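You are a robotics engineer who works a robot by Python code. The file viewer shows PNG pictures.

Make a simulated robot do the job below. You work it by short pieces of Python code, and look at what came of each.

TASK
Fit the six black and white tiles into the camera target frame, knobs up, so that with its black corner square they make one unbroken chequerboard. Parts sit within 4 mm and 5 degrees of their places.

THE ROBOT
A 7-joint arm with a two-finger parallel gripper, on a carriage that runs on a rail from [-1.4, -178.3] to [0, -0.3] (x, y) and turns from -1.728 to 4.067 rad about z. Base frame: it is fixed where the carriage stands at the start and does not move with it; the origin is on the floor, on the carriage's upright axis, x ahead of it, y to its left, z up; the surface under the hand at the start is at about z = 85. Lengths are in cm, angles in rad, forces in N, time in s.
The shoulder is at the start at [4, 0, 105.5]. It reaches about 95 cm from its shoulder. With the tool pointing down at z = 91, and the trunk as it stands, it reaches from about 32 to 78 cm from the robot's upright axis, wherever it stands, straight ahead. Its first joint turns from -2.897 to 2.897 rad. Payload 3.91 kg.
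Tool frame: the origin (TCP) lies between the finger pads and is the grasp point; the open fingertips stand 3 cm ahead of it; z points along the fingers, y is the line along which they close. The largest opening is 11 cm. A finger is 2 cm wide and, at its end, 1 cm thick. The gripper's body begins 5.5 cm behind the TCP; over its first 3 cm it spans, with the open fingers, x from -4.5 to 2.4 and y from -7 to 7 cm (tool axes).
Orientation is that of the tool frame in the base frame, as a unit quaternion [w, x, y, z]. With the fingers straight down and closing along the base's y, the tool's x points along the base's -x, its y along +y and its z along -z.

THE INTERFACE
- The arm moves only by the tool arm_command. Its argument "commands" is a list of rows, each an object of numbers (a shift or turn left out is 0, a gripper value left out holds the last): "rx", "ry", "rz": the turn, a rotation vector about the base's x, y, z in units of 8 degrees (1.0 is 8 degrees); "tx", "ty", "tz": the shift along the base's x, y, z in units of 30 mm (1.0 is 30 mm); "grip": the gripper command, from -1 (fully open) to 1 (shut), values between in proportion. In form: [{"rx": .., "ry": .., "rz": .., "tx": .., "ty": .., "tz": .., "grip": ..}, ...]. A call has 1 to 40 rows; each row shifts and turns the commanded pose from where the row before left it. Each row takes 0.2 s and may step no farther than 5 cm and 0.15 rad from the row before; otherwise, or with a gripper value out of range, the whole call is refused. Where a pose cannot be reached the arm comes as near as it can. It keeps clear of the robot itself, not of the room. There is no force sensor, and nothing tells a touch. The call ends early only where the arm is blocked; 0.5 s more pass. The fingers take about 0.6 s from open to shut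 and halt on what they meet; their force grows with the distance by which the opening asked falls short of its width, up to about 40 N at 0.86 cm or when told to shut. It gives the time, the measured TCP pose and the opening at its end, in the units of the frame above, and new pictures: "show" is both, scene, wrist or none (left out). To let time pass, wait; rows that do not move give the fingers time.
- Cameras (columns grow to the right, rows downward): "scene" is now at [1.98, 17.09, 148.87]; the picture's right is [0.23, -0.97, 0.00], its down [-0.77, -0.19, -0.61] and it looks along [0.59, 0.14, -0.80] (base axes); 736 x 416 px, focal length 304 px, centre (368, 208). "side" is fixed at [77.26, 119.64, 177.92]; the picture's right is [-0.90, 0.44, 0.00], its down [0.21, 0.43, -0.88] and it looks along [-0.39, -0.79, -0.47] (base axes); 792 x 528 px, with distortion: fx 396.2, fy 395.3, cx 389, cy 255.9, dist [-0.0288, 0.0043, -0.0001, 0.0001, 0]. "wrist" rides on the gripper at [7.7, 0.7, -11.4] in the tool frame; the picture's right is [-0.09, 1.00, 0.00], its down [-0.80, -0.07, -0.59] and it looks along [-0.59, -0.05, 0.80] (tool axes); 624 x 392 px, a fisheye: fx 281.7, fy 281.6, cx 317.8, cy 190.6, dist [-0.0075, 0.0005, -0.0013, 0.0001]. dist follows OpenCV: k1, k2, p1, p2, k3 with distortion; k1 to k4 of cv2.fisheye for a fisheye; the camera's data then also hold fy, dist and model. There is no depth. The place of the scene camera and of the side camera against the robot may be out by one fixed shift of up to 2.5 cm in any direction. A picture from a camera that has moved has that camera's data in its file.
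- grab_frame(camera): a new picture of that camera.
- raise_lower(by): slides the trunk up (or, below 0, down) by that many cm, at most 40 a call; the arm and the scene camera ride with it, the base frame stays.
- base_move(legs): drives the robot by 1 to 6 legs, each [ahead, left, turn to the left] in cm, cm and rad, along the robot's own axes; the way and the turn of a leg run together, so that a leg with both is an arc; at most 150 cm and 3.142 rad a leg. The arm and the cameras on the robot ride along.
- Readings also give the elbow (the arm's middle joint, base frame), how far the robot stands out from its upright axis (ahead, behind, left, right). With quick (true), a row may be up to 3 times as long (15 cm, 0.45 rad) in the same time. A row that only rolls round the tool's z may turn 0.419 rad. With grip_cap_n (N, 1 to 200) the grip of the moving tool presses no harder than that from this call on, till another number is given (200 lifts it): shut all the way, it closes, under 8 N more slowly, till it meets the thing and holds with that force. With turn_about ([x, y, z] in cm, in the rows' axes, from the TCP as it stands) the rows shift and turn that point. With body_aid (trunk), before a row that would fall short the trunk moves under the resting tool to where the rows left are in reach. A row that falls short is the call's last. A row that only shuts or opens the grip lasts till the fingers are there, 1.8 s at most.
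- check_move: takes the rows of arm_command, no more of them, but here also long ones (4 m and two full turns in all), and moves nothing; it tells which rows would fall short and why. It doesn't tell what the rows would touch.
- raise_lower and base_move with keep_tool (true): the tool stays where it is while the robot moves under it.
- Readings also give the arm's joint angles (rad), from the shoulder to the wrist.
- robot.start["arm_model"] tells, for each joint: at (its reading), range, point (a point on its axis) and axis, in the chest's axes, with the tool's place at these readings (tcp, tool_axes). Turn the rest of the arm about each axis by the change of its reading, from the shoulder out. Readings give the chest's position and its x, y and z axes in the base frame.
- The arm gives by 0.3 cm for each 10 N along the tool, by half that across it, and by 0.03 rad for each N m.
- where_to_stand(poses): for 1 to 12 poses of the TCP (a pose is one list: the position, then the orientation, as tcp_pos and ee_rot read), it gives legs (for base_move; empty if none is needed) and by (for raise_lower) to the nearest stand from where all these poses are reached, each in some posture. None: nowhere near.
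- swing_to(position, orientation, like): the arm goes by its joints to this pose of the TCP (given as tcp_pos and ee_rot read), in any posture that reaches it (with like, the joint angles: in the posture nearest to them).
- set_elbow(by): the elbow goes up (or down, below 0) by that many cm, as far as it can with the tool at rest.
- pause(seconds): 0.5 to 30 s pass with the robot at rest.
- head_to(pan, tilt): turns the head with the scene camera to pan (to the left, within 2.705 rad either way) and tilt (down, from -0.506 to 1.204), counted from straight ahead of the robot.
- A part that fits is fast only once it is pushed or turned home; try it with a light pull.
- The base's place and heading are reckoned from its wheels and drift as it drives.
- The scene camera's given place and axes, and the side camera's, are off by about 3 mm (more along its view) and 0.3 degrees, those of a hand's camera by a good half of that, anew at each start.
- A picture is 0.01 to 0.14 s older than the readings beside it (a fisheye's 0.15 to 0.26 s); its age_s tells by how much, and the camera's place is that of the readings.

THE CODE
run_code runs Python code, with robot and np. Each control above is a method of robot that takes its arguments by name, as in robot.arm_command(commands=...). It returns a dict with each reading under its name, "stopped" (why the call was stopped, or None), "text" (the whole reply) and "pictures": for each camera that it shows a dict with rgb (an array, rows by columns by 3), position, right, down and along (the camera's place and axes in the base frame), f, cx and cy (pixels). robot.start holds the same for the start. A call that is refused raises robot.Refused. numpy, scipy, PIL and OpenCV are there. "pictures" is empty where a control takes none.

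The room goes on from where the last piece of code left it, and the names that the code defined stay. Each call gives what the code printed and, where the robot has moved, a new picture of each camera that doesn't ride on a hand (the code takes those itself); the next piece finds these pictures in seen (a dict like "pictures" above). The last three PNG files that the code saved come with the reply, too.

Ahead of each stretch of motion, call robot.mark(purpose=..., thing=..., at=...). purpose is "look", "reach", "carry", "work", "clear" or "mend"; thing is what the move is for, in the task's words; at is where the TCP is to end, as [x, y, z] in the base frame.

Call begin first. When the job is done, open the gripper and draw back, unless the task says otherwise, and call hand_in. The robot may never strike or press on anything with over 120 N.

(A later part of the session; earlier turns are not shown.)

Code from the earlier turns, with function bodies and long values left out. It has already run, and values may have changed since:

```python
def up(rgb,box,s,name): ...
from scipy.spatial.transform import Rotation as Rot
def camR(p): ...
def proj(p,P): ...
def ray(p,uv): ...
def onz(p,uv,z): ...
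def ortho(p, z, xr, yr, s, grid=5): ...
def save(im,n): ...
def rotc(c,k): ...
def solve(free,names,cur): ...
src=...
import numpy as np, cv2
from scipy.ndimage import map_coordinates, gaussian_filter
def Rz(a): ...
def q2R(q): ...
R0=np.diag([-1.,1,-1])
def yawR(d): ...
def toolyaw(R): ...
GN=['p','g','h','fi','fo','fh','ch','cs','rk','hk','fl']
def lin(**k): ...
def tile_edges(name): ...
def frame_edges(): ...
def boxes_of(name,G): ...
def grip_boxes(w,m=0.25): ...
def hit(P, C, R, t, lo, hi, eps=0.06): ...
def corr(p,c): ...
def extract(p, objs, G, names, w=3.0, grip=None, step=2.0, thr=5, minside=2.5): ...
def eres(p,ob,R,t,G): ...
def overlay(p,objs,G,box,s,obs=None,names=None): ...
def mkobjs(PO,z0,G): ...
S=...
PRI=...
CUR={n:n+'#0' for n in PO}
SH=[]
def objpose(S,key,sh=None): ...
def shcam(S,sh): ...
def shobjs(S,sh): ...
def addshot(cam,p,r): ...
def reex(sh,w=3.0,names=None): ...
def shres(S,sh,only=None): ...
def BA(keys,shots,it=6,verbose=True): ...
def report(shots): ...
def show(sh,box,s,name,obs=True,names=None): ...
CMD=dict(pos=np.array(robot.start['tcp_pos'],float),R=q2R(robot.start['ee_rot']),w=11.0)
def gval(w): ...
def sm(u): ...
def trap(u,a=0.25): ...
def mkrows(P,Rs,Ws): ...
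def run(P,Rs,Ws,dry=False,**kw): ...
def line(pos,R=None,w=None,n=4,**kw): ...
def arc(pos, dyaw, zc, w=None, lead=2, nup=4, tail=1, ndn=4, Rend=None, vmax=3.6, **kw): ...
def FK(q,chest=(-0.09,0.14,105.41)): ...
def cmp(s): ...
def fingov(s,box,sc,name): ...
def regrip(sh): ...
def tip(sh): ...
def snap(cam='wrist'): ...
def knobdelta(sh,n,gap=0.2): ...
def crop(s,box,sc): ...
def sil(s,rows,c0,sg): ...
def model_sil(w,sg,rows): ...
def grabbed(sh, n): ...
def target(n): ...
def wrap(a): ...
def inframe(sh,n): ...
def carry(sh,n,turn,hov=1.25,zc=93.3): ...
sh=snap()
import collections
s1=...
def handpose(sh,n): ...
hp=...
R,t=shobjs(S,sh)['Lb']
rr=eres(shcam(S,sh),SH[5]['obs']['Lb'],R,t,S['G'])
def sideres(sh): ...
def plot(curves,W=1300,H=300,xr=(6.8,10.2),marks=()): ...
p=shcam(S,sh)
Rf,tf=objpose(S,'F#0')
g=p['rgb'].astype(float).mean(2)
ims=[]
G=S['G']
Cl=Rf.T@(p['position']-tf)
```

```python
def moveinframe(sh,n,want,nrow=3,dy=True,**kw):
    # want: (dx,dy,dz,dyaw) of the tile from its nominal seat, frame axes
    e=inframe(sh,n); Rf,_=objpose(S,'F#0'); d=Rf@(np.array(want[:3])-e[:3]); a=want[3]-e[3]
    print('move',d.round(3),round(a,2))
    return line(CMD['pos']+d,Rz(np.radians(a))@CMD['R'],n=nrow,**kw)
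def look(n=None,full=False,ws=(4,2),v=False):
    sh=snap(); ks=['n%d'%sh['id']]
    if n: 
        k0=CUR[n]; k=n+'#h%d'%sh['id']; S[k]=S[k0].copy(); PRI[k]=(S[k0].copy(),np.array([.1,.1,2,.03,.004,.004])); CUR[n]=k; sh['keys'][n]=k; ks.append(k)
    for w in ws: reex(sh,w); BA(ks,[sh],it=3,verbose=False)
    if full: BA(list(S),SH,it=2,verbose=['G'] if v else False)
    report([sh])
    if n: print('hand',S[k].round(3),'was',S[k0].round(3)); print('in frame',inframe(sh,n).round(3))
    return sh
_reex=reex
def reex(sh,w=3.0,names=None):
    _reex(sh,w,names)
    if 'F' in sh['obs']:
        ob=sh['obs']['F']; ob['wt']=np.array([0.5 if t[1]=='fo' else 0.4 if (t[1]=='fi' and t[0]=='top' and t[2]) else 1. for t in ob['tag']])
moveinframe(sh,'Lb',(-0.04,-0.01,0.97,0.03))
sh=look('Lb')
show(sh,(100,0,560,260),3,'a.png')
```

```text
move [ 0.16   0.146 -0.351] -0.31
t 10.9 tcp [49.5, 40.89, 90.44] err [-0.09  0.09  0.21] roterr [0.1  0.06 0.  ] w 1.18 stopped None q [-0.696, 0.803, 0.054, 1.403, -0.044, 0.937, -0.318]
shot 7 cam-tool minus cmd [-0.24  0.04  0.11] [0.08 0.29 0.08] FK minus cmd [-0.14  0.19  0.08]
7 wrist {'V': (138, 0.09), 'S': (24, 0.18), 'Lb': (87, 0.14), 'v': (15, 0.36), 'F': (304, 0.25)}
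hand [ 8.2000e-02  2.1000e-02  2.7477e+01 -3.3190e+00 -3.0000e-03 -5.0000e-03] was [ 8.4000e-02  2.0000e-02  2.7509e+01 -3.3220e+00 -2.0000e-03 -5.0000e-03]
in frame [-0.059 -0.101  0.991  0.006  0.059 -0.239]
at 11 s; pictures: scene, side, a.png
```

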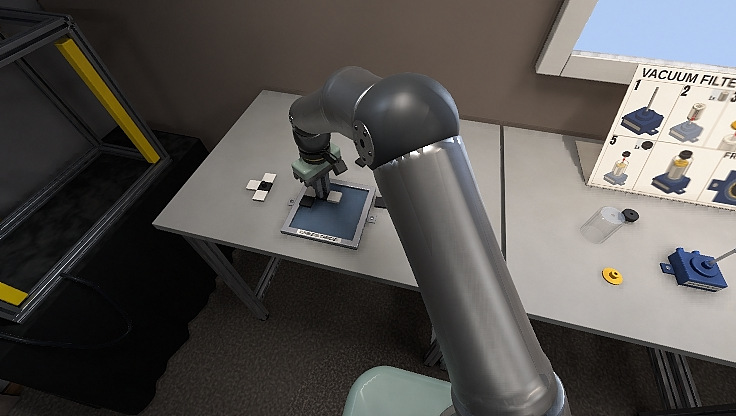

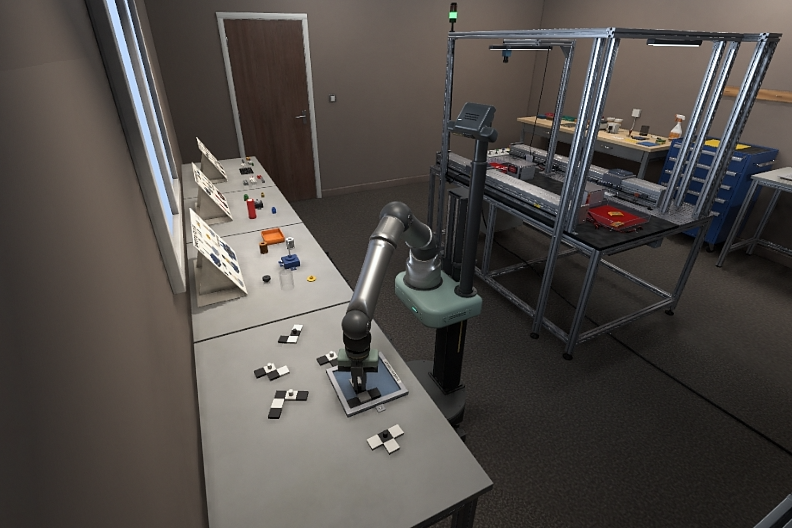

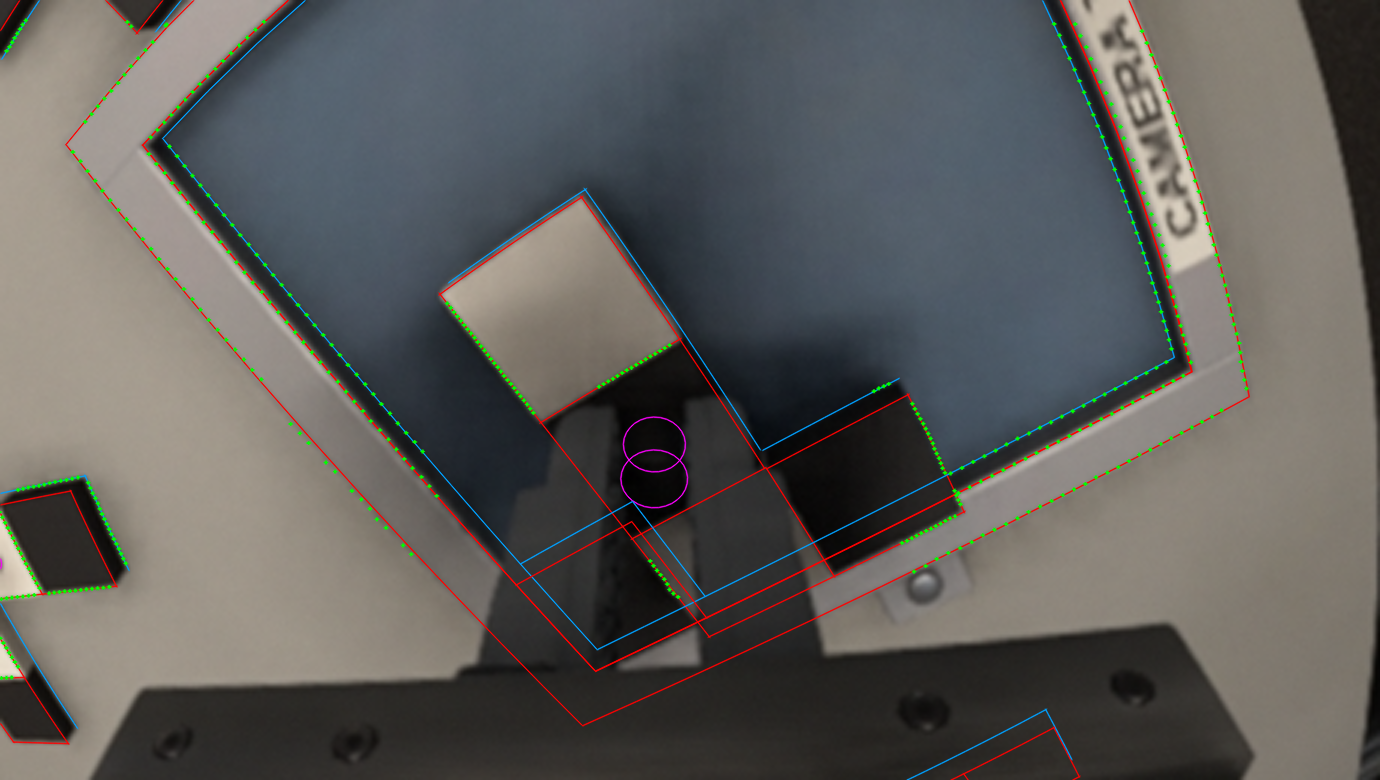

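```python
reex(SH[6],2); BA(['n6','Lb#h6'],[SH[6]],it=3,verbose=False); print(inframe(SH[6],'Lb').round(3))
moveinframe(sh,'Lb',(-0.03,-0.02,-0.02,0.0),nrow=4)
sh=look('Lb')
show(sh,(200,40,480,240),5,'a.png'); save(crop(sh,(200,40,480,240),5),'b.png')
```

```text
[-0.2   -0.165  1.327  0.357  0.122 -0.32 ]
move [ 0.03   0.081 -1.011] -0.01
t 11.9 tcp [49.51, 40.91, 89.58] err [-0.11  0.03  0.36] roterr [0.1  0.06 0.01] w 1.18 stopped None q [-0.696, 0.817, 0.054, 1.401, -0.045, 0.927, -0.318]
shot 8 cam-tool minus cmd [-0.18 -0.09  0.22] [0.01 0.3  0.06] FK minus cmd [-0.11  0.15  0.3 ]
8 wrist {'V': (140, 0.09), 'S': (11, 0.12), 'Lb': (96, 0.46), 'v': (14, 0.36), 'F': (344, 0.29)}
hand [ 8.0000e-02  1.9000e-02  2.7606e+01 -3.3120e+00 -2.0000e-03 -6.0000e-03] was [ 8.2000e-02  2.1000e-02  2.7477e+01 -3.3190e+00 -3.0000e-03 -5.0000e-03]
in frame [ 0.014 -0.071  0.099 -0.088  0.125 -0.296]
at 12 s; pictures: scene, side, a.png, b.png
```

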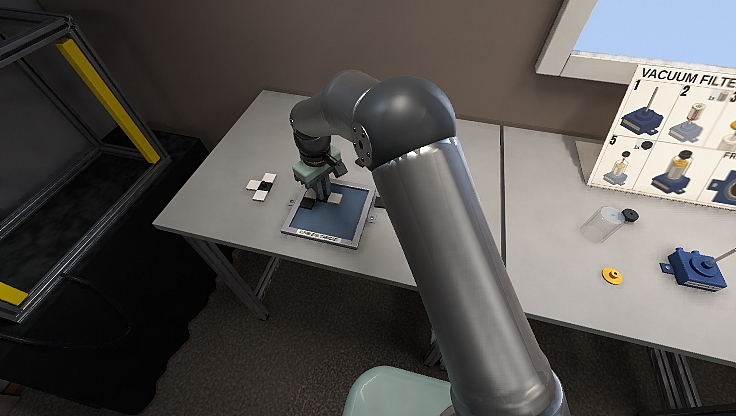

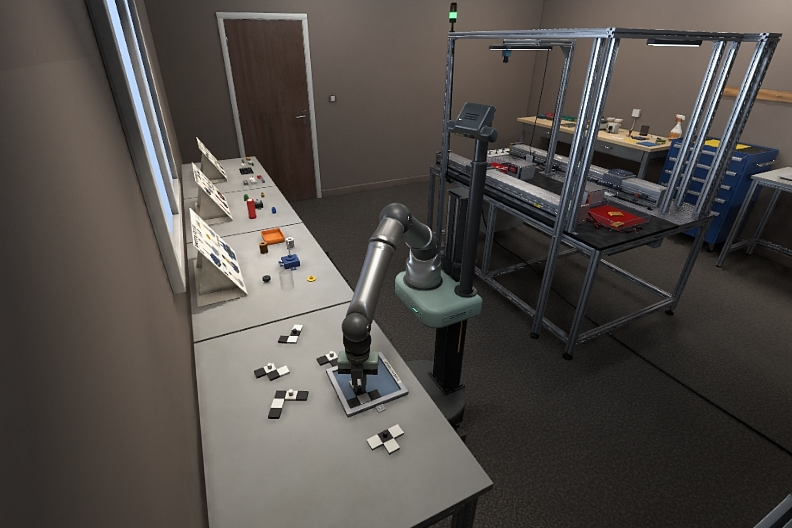

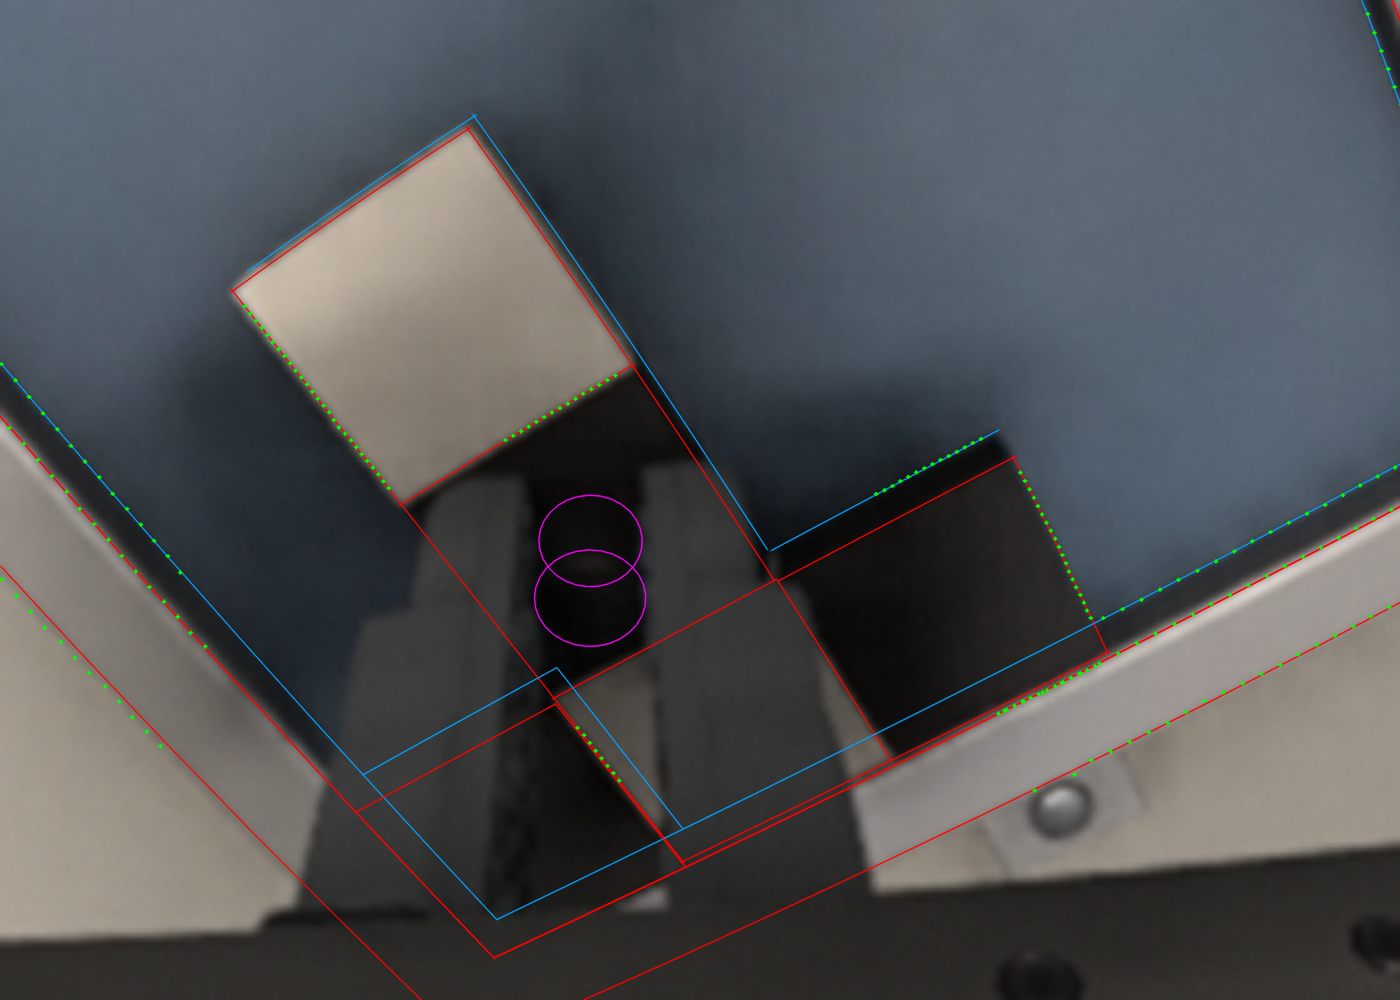

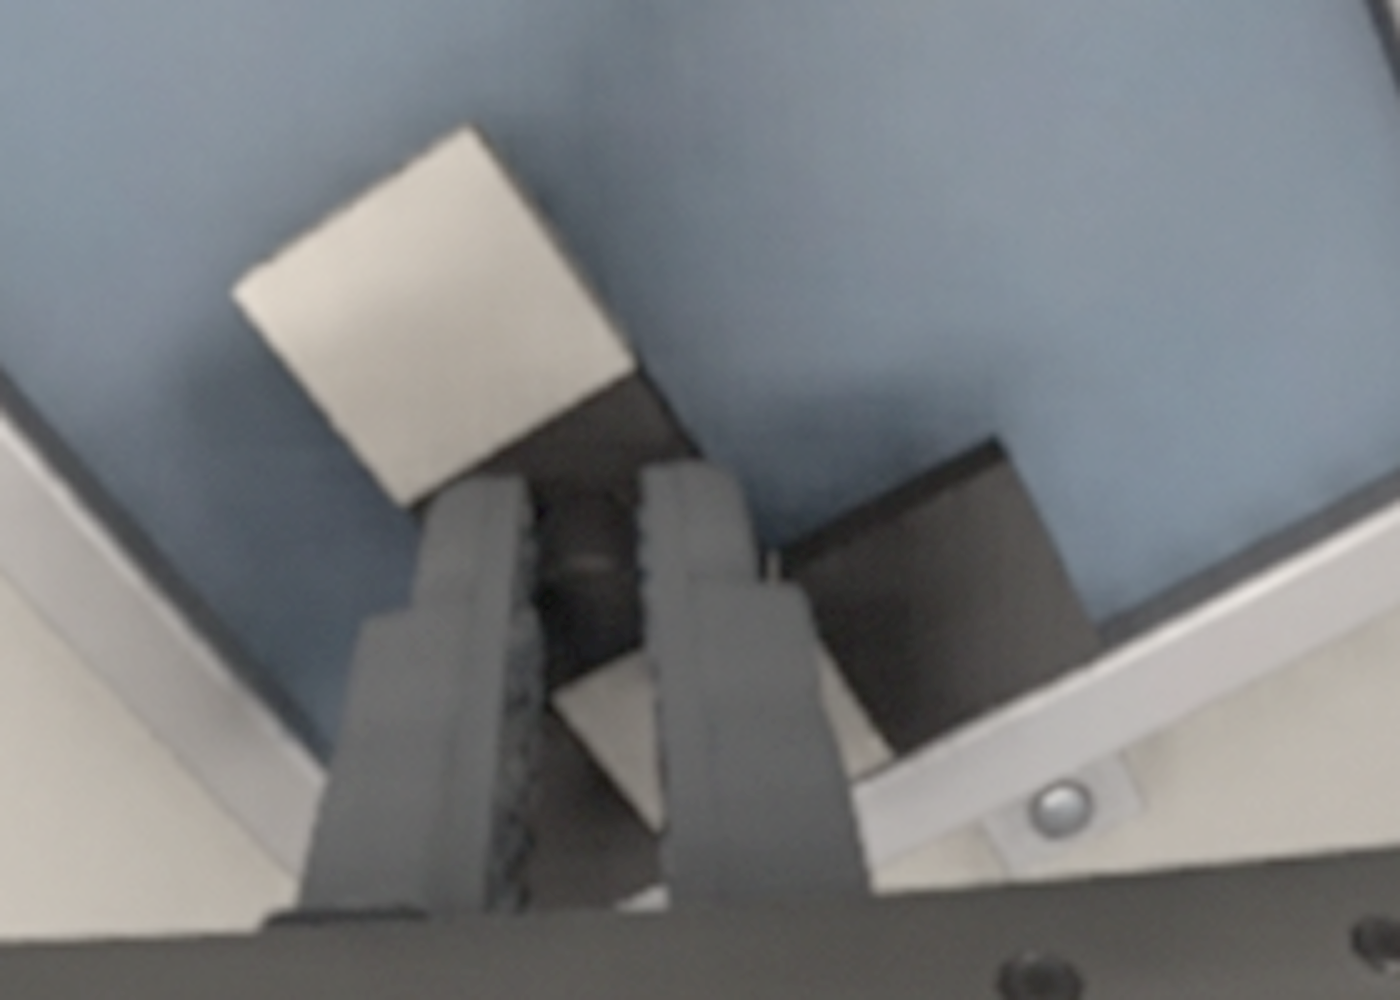

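```python
s2=s1.replace("""            if grip is not None:
""","""            if kind!='in' and col!='fo':
                Q=P+nw*0.35
                for on,(Ro,to) in objs.items():
                    if on==name: continue
                    l=(Q-to)@Ro
                    for bi,(lo,hi) in enumerate(boxes_of(on,G)[0]):
                        ins=(l[:,0]>lo[0]-.15)&(l[:,0]<hi[0]+.15)&(l[:,1]>lo[1]-.15)&(l[:,1]<hi[1]+.15)&(l[:,2]>lo[2]-.25)&(l[:,2]<hi[2]+(.5 if on!='F' or bi<4 else .3))
                        nb=(bi==4) if on=='F' else ((sum(T[on]['cells'][bi])%2==0)==bool(T[on]['kb']))
                        if kind=='bot' or col in('b','c') or not nb: ok&=~ins
            if grip is not None:
""")
exec(s2)
reex(sh,2); BA(['n8',CUR['Lb']],[sh],it=3,verbose=False); print(inframe(sh,'Lb').round(3)); report([sh])
e=inframe(sh,'Lb')
robot.mark(purpose='work',thing='L tile, slide it snug in the frame',at=(CMD['pos']+[0,0.17,0.04]).tolist())
moveinframe(sh,'Lb',(e[0]-0.02,e[1]+0.18,e[2]+0.04,e[3]),nrow=2)
sh=look('Lb')
show(sh,(200,40,480,240),5,'a.png'); save(crop(sh,(200,40,480,240),5),'b.png')
```

```text
[ 0.015 -0.07   0.093 -0.088  0.081 -0.229]
8 wrist {'V': (140, 0.09), 'S': (11, 0.13), 'Lb': (83, 0.09), 'v': (14, 0.36), 'F': (344, 0.29)}
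move [-0.019  0.18   0.04 ] 0.0
t 12.5 tcp [49.6, 40.91, 89.58] err [-0.   -0.15  0.32] roterr [0.   0.   0.01] w 1.18 stopped None q [-0.698, 0.817, 0.054, 1.4, -0.047, 0.927, -0.314]
shot 9 cam-tool minus cmd [-0.08 -0.04  0.21] [0.01 0.16 0.03] FK minus cmd [-0.13  0.07  0.29]
9 wrist {'V': (145, 0.1), 'S': (11, 0.15), 'Lb': (93, 0.11), 'v': (12, 0.28), 'F': (344, 0.29)}
hand [ 7.9000e-02  1.8000e-02  2.7627e+01 -3.3200e+00 -4.0000e-03 -5.0000e-03] was [ 8.1000e-02  1.9000e-02  2.7604e+01 -3.3180e+00 -3.0000e-03 -5.0000e-03]
in frame [ 0.042 -0.04   0.075 -0.05  -0.013 -0.107]
at 13 s; pictures: scene, side, a.png, b.png
```

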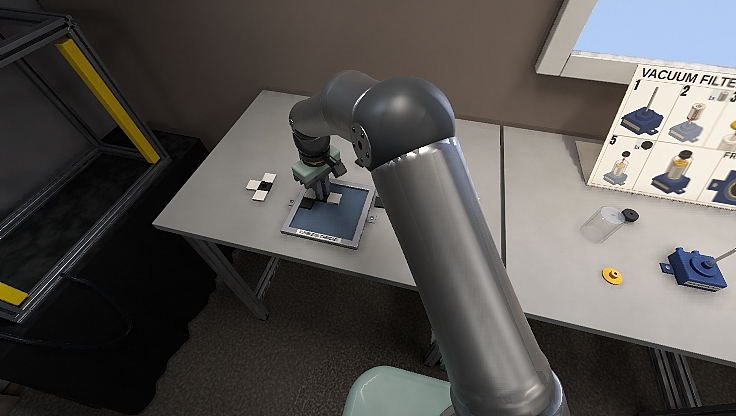

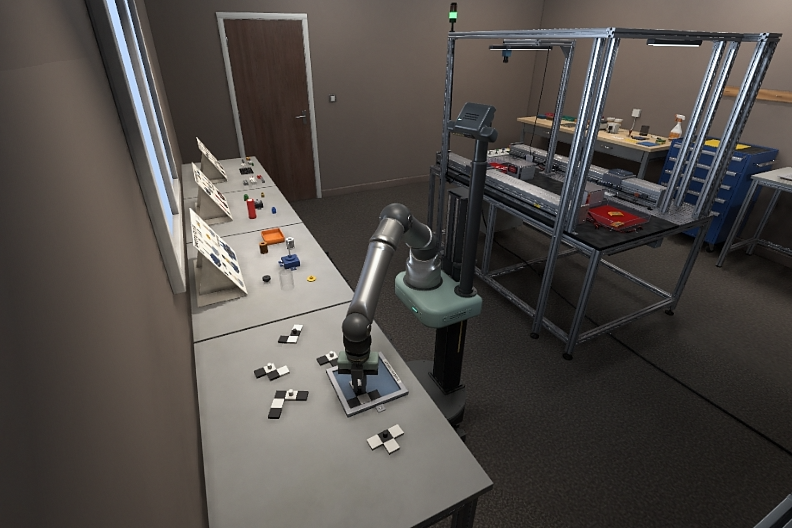

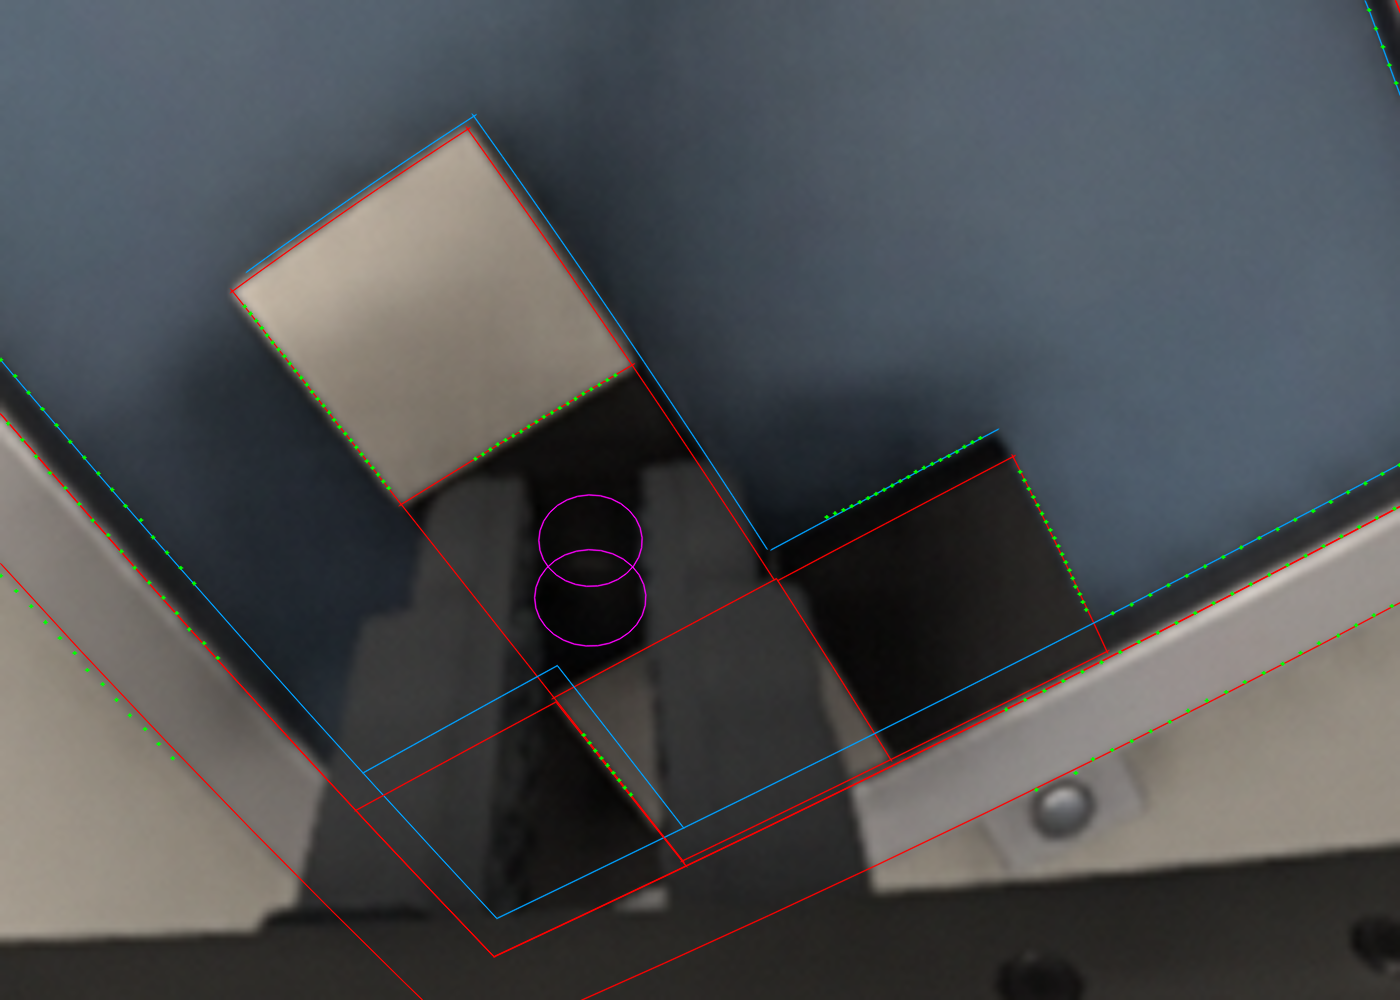

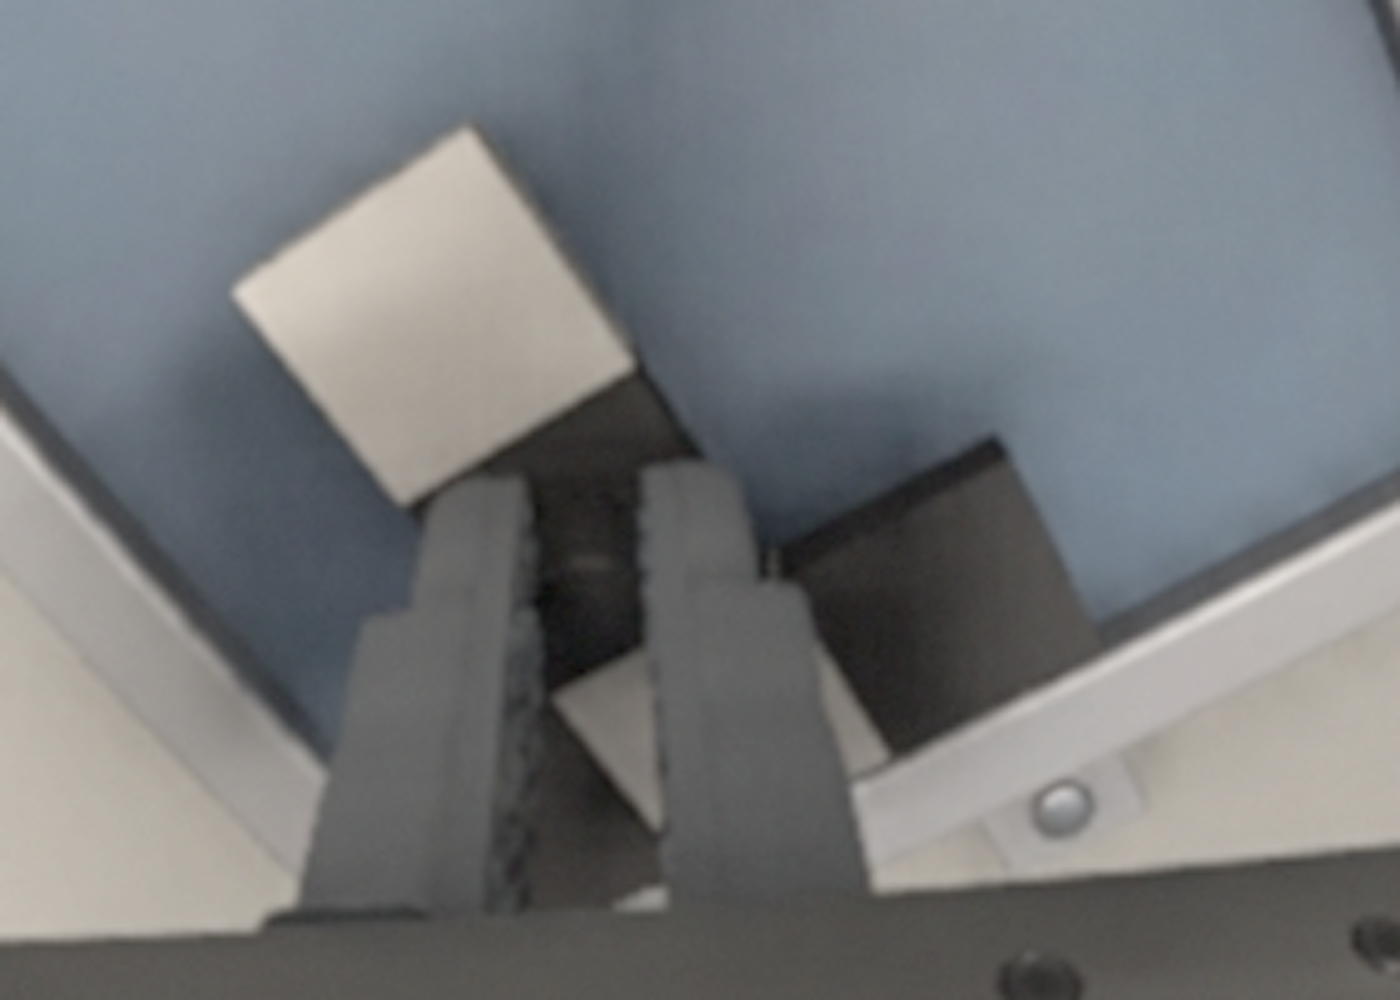

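```python
def release(n,w=3.0):
    last=SH[-1]; e=inframe(last,n); R,t=shobjs(S,last)[n]
    run([CMD['pos']],[CMD['R']],[w])
    k=n+'#f%d'%len(SH); S[k]=np.array([t[0],t[1],np.degrees(np.arctan2(R[1,0],R[0,0]))]); CUR[n]=k
    sh=snap(); ks=['n%d'%sh['id'],k]
    for w_ in(4,2): reex(sh,w_); BA(ks,[sh],it=3,verbose=False)
    report([sh]); print('released',inframe(sh,n).round(3)); return sh
def hoverpos(n,hov=2.2):
    R,t=objpose(S,CUR[n]); return t+[0,0,3.3+hov]-BIAS
BIAS=np.array([-0.05,0.03,0.1])
robot.mark(purpose='clear',thing='L tile in the frame',at=(CMD['pos']+[0,0,4]).tolist())
sh=release('Lb'); show(sh,(200,40,480,240),5,'b.png')
pos=hoverpos('La'); print(pos)
robot.mark(purpose='reach',thing='second L tile (its knob)',at=(pos-[0,0,2.2]).tolist())
arc(pos,0,93.5,lead=2,nup=4,tail=0,ndn=5)
def lookpick(n,ws=(6,3,2)):
    sh=snap(); ks=['n%d'%sh['id'],CUR[n]]
    for w_ in ws: reex(sh,w_); BA(ks,[s for s in SH if s['keys'][n]==CUR[n]],it=3,verbose=False)
    report([sh]); print(S[CUR[n]].round(3),'delta',knobdelta(sh,n,0.3).round(3)); return sh
sh=lookpick('La'); show(sh,(100,0,560,260),3,'a.png')
```

```text
t 13.1 tcp [49.42, 41.08, 89.36] err [-0.18  0.02  0.1 ] roterr [-0.06  0.1   0.01] w 2.97 stopped None q [-0.702, 0.82, 0.052, 1.4, -0.047, 0.923, -0.312]
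shot 10 cam-tool minus cmd [-0.13  0.01  0.07] [0.04 0.22 0.06] FK minus cmd [-0.2   0.19  0.1 ]
10 wrist {'V': (146, 0.11), 'Lb': (112, 0.22), 'v': (9, 0.15), 'F': (326, 0.28)}
released [ 0.056  0.092 -0.    -0.088  0.     0.   ]
[59.84592175  5.83381036 90.98508741]
t 16.8 tcp [59.88, 5.79, 91.43] err [ 0.03 -0.04  0.44] roterr [0.   0.   0.01] w 2.97 stopped None q [-0.089, 0.675, 0.019, 1.62, -0.014, 0.848, -0.963]
shot 11 cam-tool minus cmd [0.04 0.13 0.29] [0.04 0.18 0.02] FK minus cmd [-0.09  0.08  0.22]
11 wrist {'La': (140, 0.12), 'F': (39, 0.26)}
[ 59.814   5.885 -30.078] delta [ 0.03  -0.047 -2.268]
at 17 s; pictures: scene, side, b.png, a.png
```

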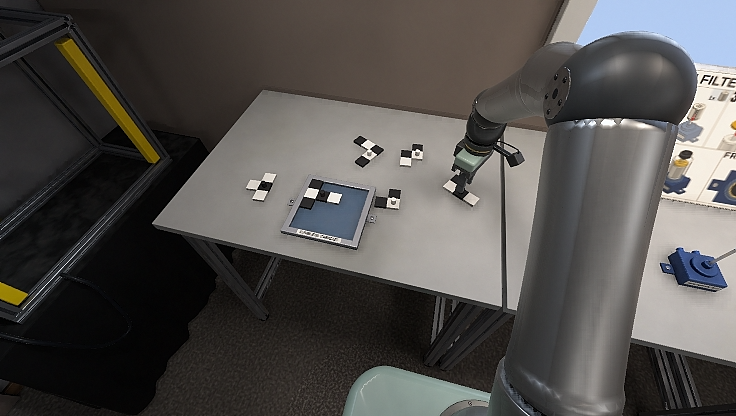

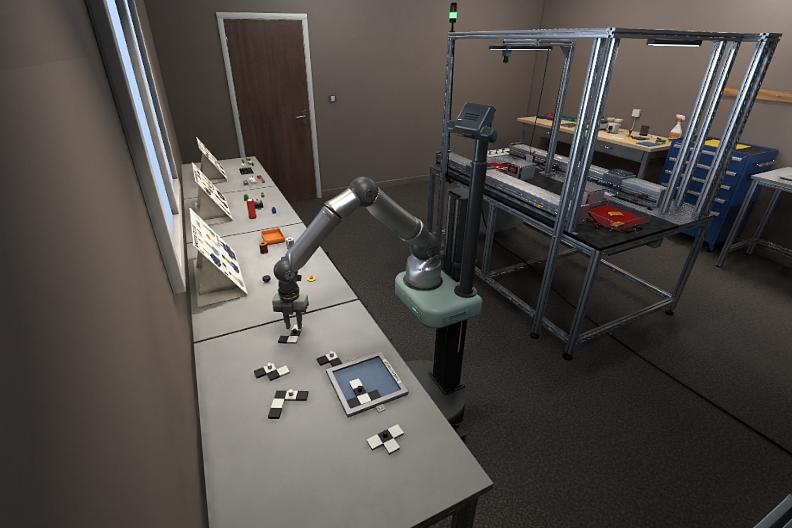

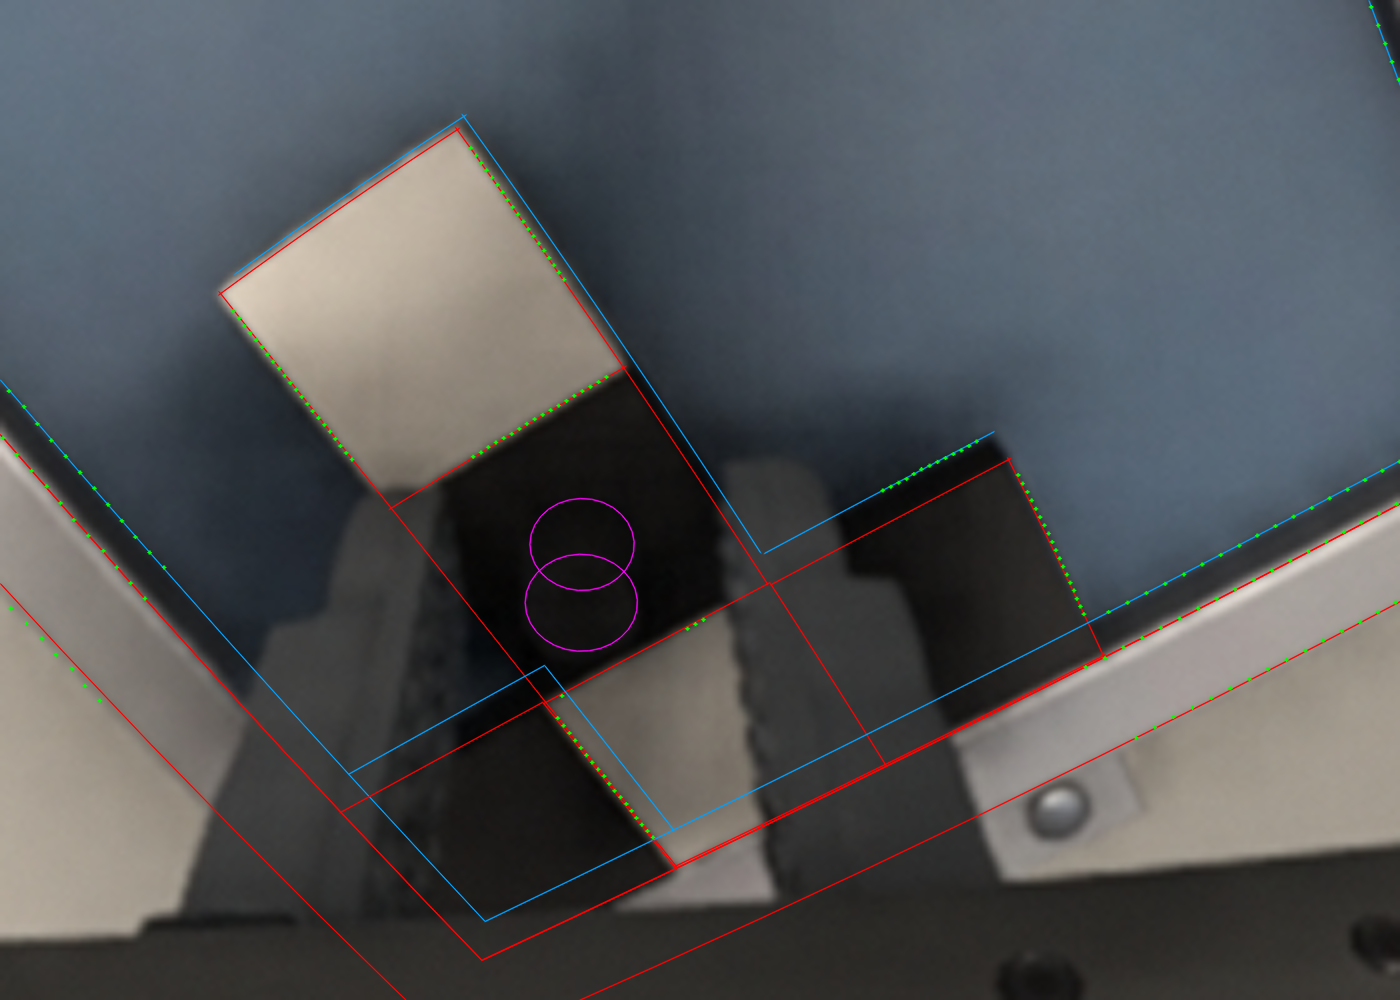

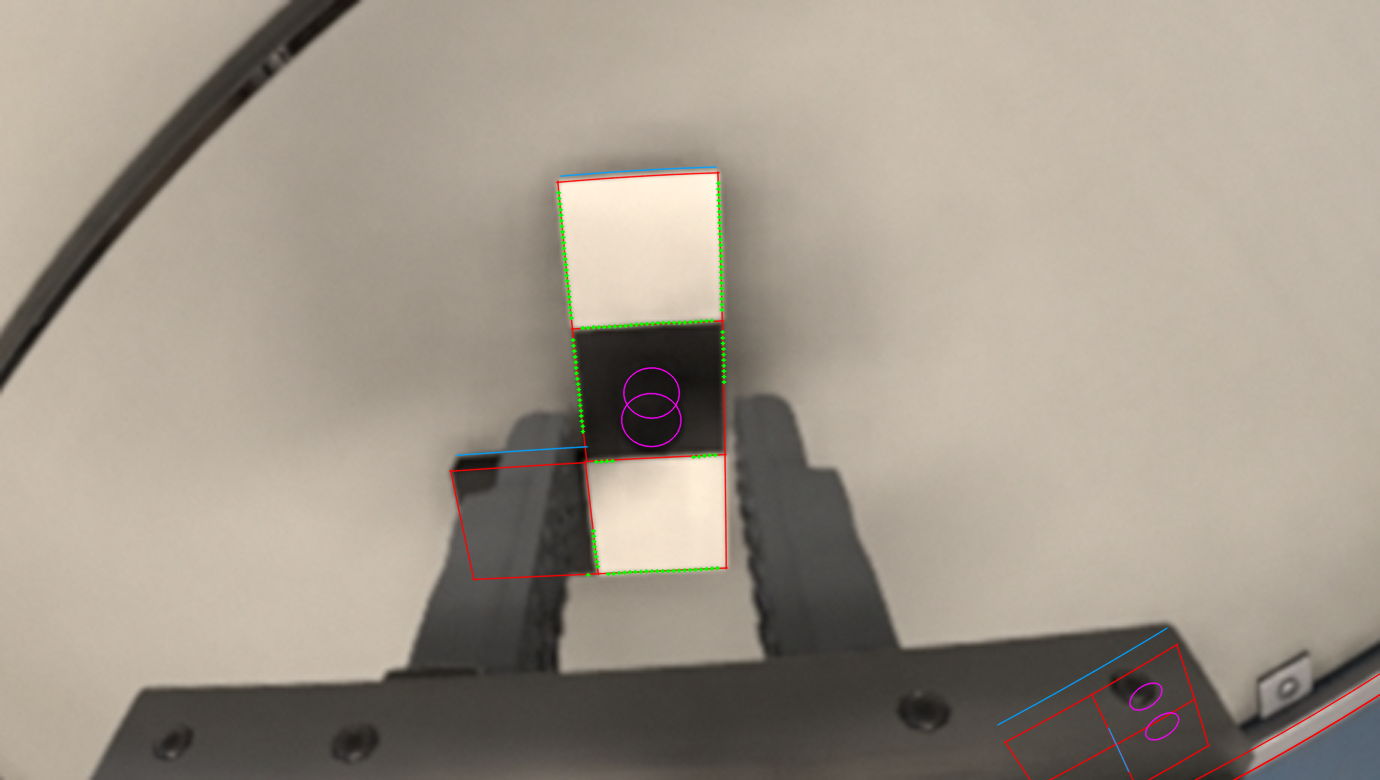

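```python
def pick(sh,n,gap=0.27):
    d=knobdelta(sh,n,gap); assert np.hypot(*d[:2])<0.8 and -3.2<d[2]<-1.2, d
    p0=CMD['pos']; u=sm(np.arange(1,5)/4); ul=sm(np.arange(1,5)/3)
    P=[p0+d*[a,a,b] for a,b in zip(ul,u)]
    run(P+[P[-1]]*2,[CMD['R']]*6,[CMD['w']]*5+[0.0])
    k=n+'#g%d'%len(SH); S[k]=S[CUR[n]].copy(); k0=CUR[n]; CUR[n]=k
    sh=snap(); PRI['n%d'%sh['id']]=(np.zeros(6),np.array([.08,.08,.08,.002,.002,.002]))
    for w_ in(5,3,2): reex(sh,w_); BA(['n%d'%sh['id'],k],[sh],it=3,verbose=False)
    report([sh]); hp=handpose(sh,n); print('before',S[k0].round(3),'after',S[k].round(3),'hand',hp.round(3))
    kh=n+'#h%d'%sh['id']; S[kh]=hp.copy(); PRI[kh]=(hp.copy(),np.array([.01,.01,.1,.01,.001,.001])); CUR[n]=kh
    return sh
sh=pick(sh,'La'); show(sh,(200,40,480,240),5,'a.png')
```

```text
t 19.0 tcp [59.78, 5.63, 88.84] err [-0.1  -0.16  0.15] roterr [0.   0.   0.01] w 1.18 stopped None q [-0.087, 0.714, 0.019, 1.632, -0.017, 0.799, -0.963]
shot 12 cam-tool minus cmd [-0.1  -0.06  0.06] [0.08 0.14 0.02] FK minus cmd [-0.21 -0.01 -0.02]
12 wrist {'La': (115, 0.08), 'F': (35, 0.44)}
before [ 59.814   5.885 -30.078] after [ 59.81    5.895 -29.601] hand [ 1.6100e-01  2.6000e-02 -9.1376e+01 -3.1390e+00 -3.0000e-03  0.0000e+00]
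at 19 s; pictures: scene, side, a.png
```

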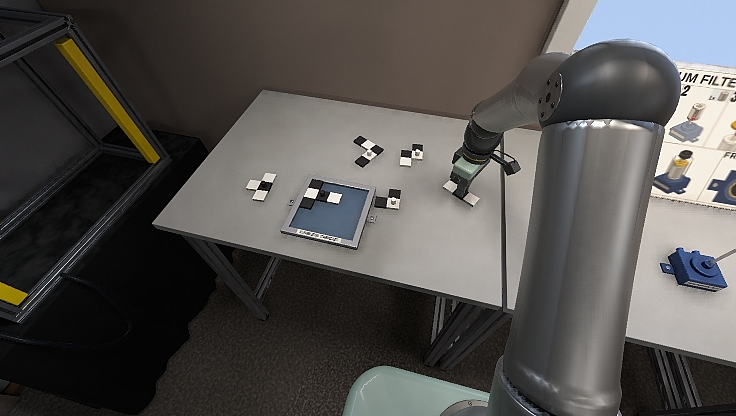

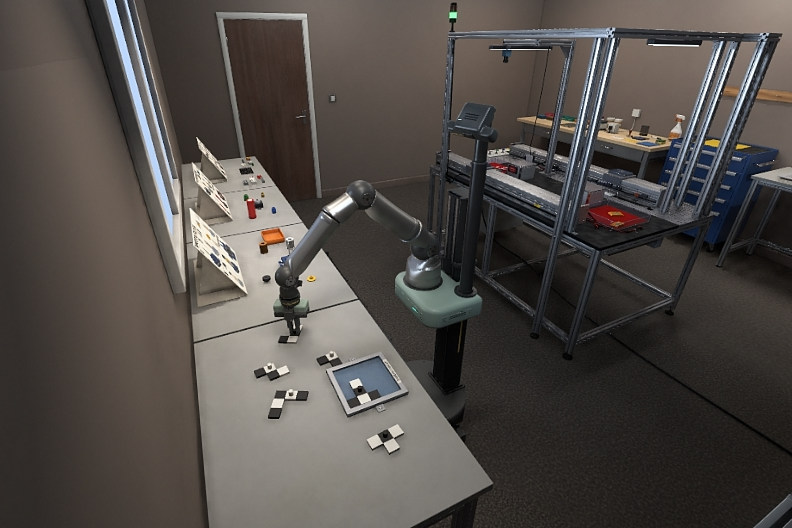

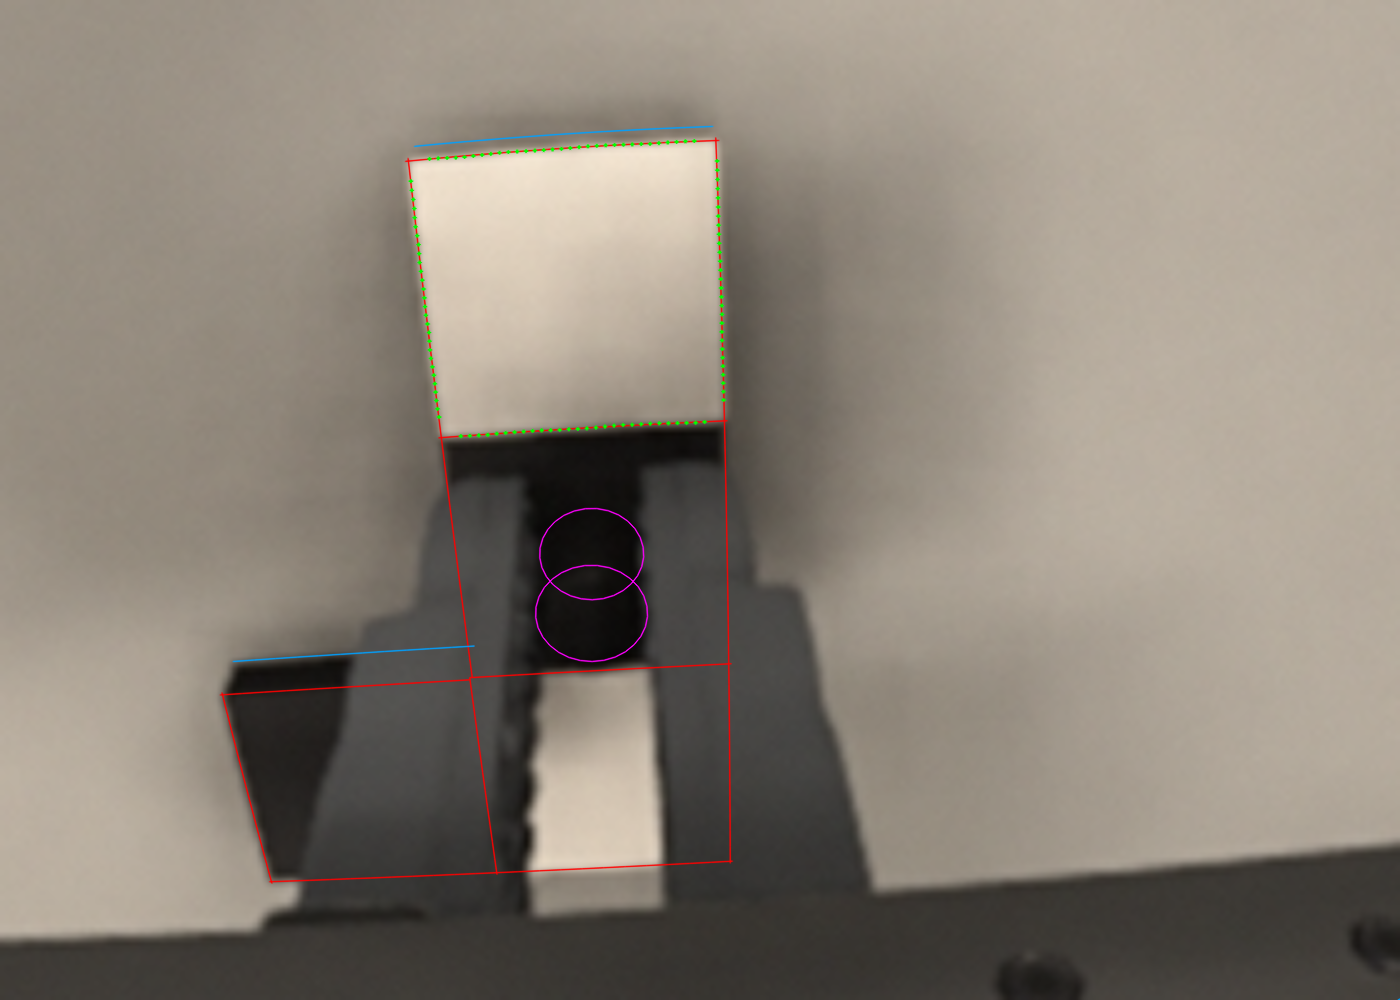

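```python
s3=s2.replace("'fl','bv']","'fl','bv','ba','bc']").replace("dz=np.stack([lin(),lin(),lin(bv=-1)]); dxy=np.stack([lin(bv=d[0]),lin(bv=d[1]),lin()])","dz=np.stack([lin(ba=d[0]),lin(ba=d[1]),lin(bv=-1)]); dxy=np.stack([lin(bc=d[0]),lin(bc=d[1]),lin()])")
s3=s3.replace("if cell in('lo','hi'): ok&=(((C-P)@(nw+R[:,2])>0)==(cell=='lo'))","if cell in('lo','hi'): ok&=(front==(cell=='lo'))")
s3=s3.replace("def grip_boxes(w,m=0.25):","def grip_boxes(w,m=0.14):").replace("[(-6,0.8,2.3,1.25),(0.8,3+m,1.25,1.05)]","[(-6,0.5,1.7,1.05),(0.5,3+m,1.15,1.0)]").replace("s*(w/2-m)","s*(w/2+0.06-m)")
s3=s3.replace("a,b,h=g['fi'],g['fo'],g['fh']-g['bv']","a,b,h=g['fi']+0.03,g['fo'],g['fh']-max(g['bv'],0)-0.05")
exec(s3)
if len(S['G'])==12:
    S['G']=np.r_[S['G'],0,0]; PRI['G']=(np.r_[PRI['G'][0],0,0],np.r_[PRI['G'][1],0.05,0.05]); PRI['G'][0][11]=0.05; PRI['G'][1][11]=0.1
# Lb lay on the floor in shots 8 and 9
for i in(8,9):
    if '#h' in SH[i]['keys']['Lb']:
        R,t=shobjs(S,SH[i])['Lb']; k='Lb#f%d'%i; S[k]=np.array([t[0],t[1],np.degrees(np.arctan2(R[1,0],R[0,0]))]); SH[i]['keys']['Lb']=k
import time; t0=time.time()
for it in range(2):
    for s in SH: reex(s,2)
    BA(list(S),SH,it=3,verbose=['G','z0','b_wrist','wrist','F#0'] if it else False)
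print(time.time()-t0,GN); report(SH)
for i in(8,9,10): print(inframe(SH[i],'Lb').round(3))
print(handpose(SH[12],'La').round(3)); sideres(SH[10])
show(SH[12],(200,40,480,240),5,'a.png')
```

```text
G [3.196, 0.03, 0.772, 8.013, 9.493, 1.291, 1.321, 4.816, 0.6, 1.35, 0.558, 0.029, 0.079, -0.001] +- [0.006, 0.003, 0.011, 0.014, 0.017, 0.024, 0.179, 0.033, 0.01, 0.01, 0.025, 0.034, 0.02, 0.018]
z0 [84.82] +- [0.038]
wrist [0.222, -0.0542, 0.3545, -0.0026, -0.0005, 0.0037] +- [0.042, 0.042, 0.038, 0.001, 0.001, 0.001]
b_wrist [-0.015] +- [0.019]
F#0 [46.222, 37.84, -0.337] +- [0.043, 0.043, 0.083]
44.15087628364563 ['p', 'g', 'h', 'fi', 'fo', 'fh', 'ch', 'cs', 'rk', 'hk', 'fl', 'bv', 'ba', 'bc']
0 wrist {'T': (57, 0.07), 'V': (18, 0.11), 'S': (12, 0.11), 'La': (36, 0.11), 'Lb': (87, 0.09), 'v': (59, 0.18), 'F': (98, 0.27)}
1 scene {'T': (64, 0.14), 'V': (70, 0.08), 'S': (33, 0.23), 'La': (65, 0.09), 'Lb': (81, 0.12), 'v': (71, 0.19), 'F': (143, 0.18)}
2 side {'T': (70, 0.1), 'V': (77, 0.12), 'S': (51, 0.15), 'La': (34, 0.1), 'Lb': (34, 0.07), 'v': (33, 0.1), 'F': (134, 0.2)}
3 wrist {'Lb': (154, 0.07), 'F': (86, 0.24)}
4 wrist {'Lb': (143, 0.11), 'F': (66, 0.25)}
5 wrist {'Lb': (131, 0.07), 'F': (61, 0.25)}
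6 wrist {'V': (135, 0.07), 'S': (26, 0.15), 'Lb': (107, 0.12), 'v': (18, 0.53), 'F': (310, 0.23)}
7 wrist {'V': (138, 0.08), 'S': (25, 0.17), 'Lb': (108, 0.13), 'v': (15, 0.34), 'F': (315, 0.23)}
8 wrist {'V': (138, 0.08), 'S': (11, 0.13), 'Lb': (96, 0.11), 'v': (14, 0.33), 'F': (337, 0.24)}
9 wrist {'V': (145, 0.09), 'S': (11, 0.15), 'Lb': (104, 0.1), 'v': (12, 0.24), 'F': (345, 0.24)}
10 wrist {'V': (145, 0.1), 'Lb': (118, 0.23), 'v': (9, 0.13), 'F': (331, 0.23)}
11 wrist {'La': (176, 0.12), 'F': (37, 0.32)}
12 wrist {'La': (135, 0.09), 'F': (39, 0.27)}
[ 0.025 -0.061 -0.    -0.171  0.     0.   ]
[ 0.049 -0.042 -0.    -0.111  0.     0.   ]
[ 0.049  0.056 -0.    -0.102  0.     0.   ]
[ 1.6100e-01  4.3000e-02 -9.1362e+01 -3.1400e+00 -3.0000e-03 -0.0000e+00]
10 ('x+', 'bot', 'c', True) 2 0.11 0.04
10 ('x+', 'bot', 'fi', True) 35 0.07 0.08
10 ('x+', 'top', 'fi', True) 38 -0.0 0.05
10 ('x+', 'top', 'fo', False) 35 -0.24 0.46
10 ('x-', 'bot', 'fi', True) 33 0.01 0.07
10 ('x-', 'top', 'fi', True) 34 0.31 0.23
10 ('x-', 'top', 'fo', False) 36 0.04 0.07
10 ('y+', 'bot', 'fi', True) 22 -0.03 0.07
10 ('y+', 'top', 'fi', True) 30 -0.07 0.08
10 ('y+', 'top', 'fo', False) 31 -0.04 0.11
10 ('y-', 'bot', 'fi', True) 7 -0.3 0.08
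10 ('y-', 'top', 'fi', True) 15 -0.1 0.02
10 ('y-', 'top', 'fo', False) 13 -0.18 0.18
at 19 s; pictures: a.png
```

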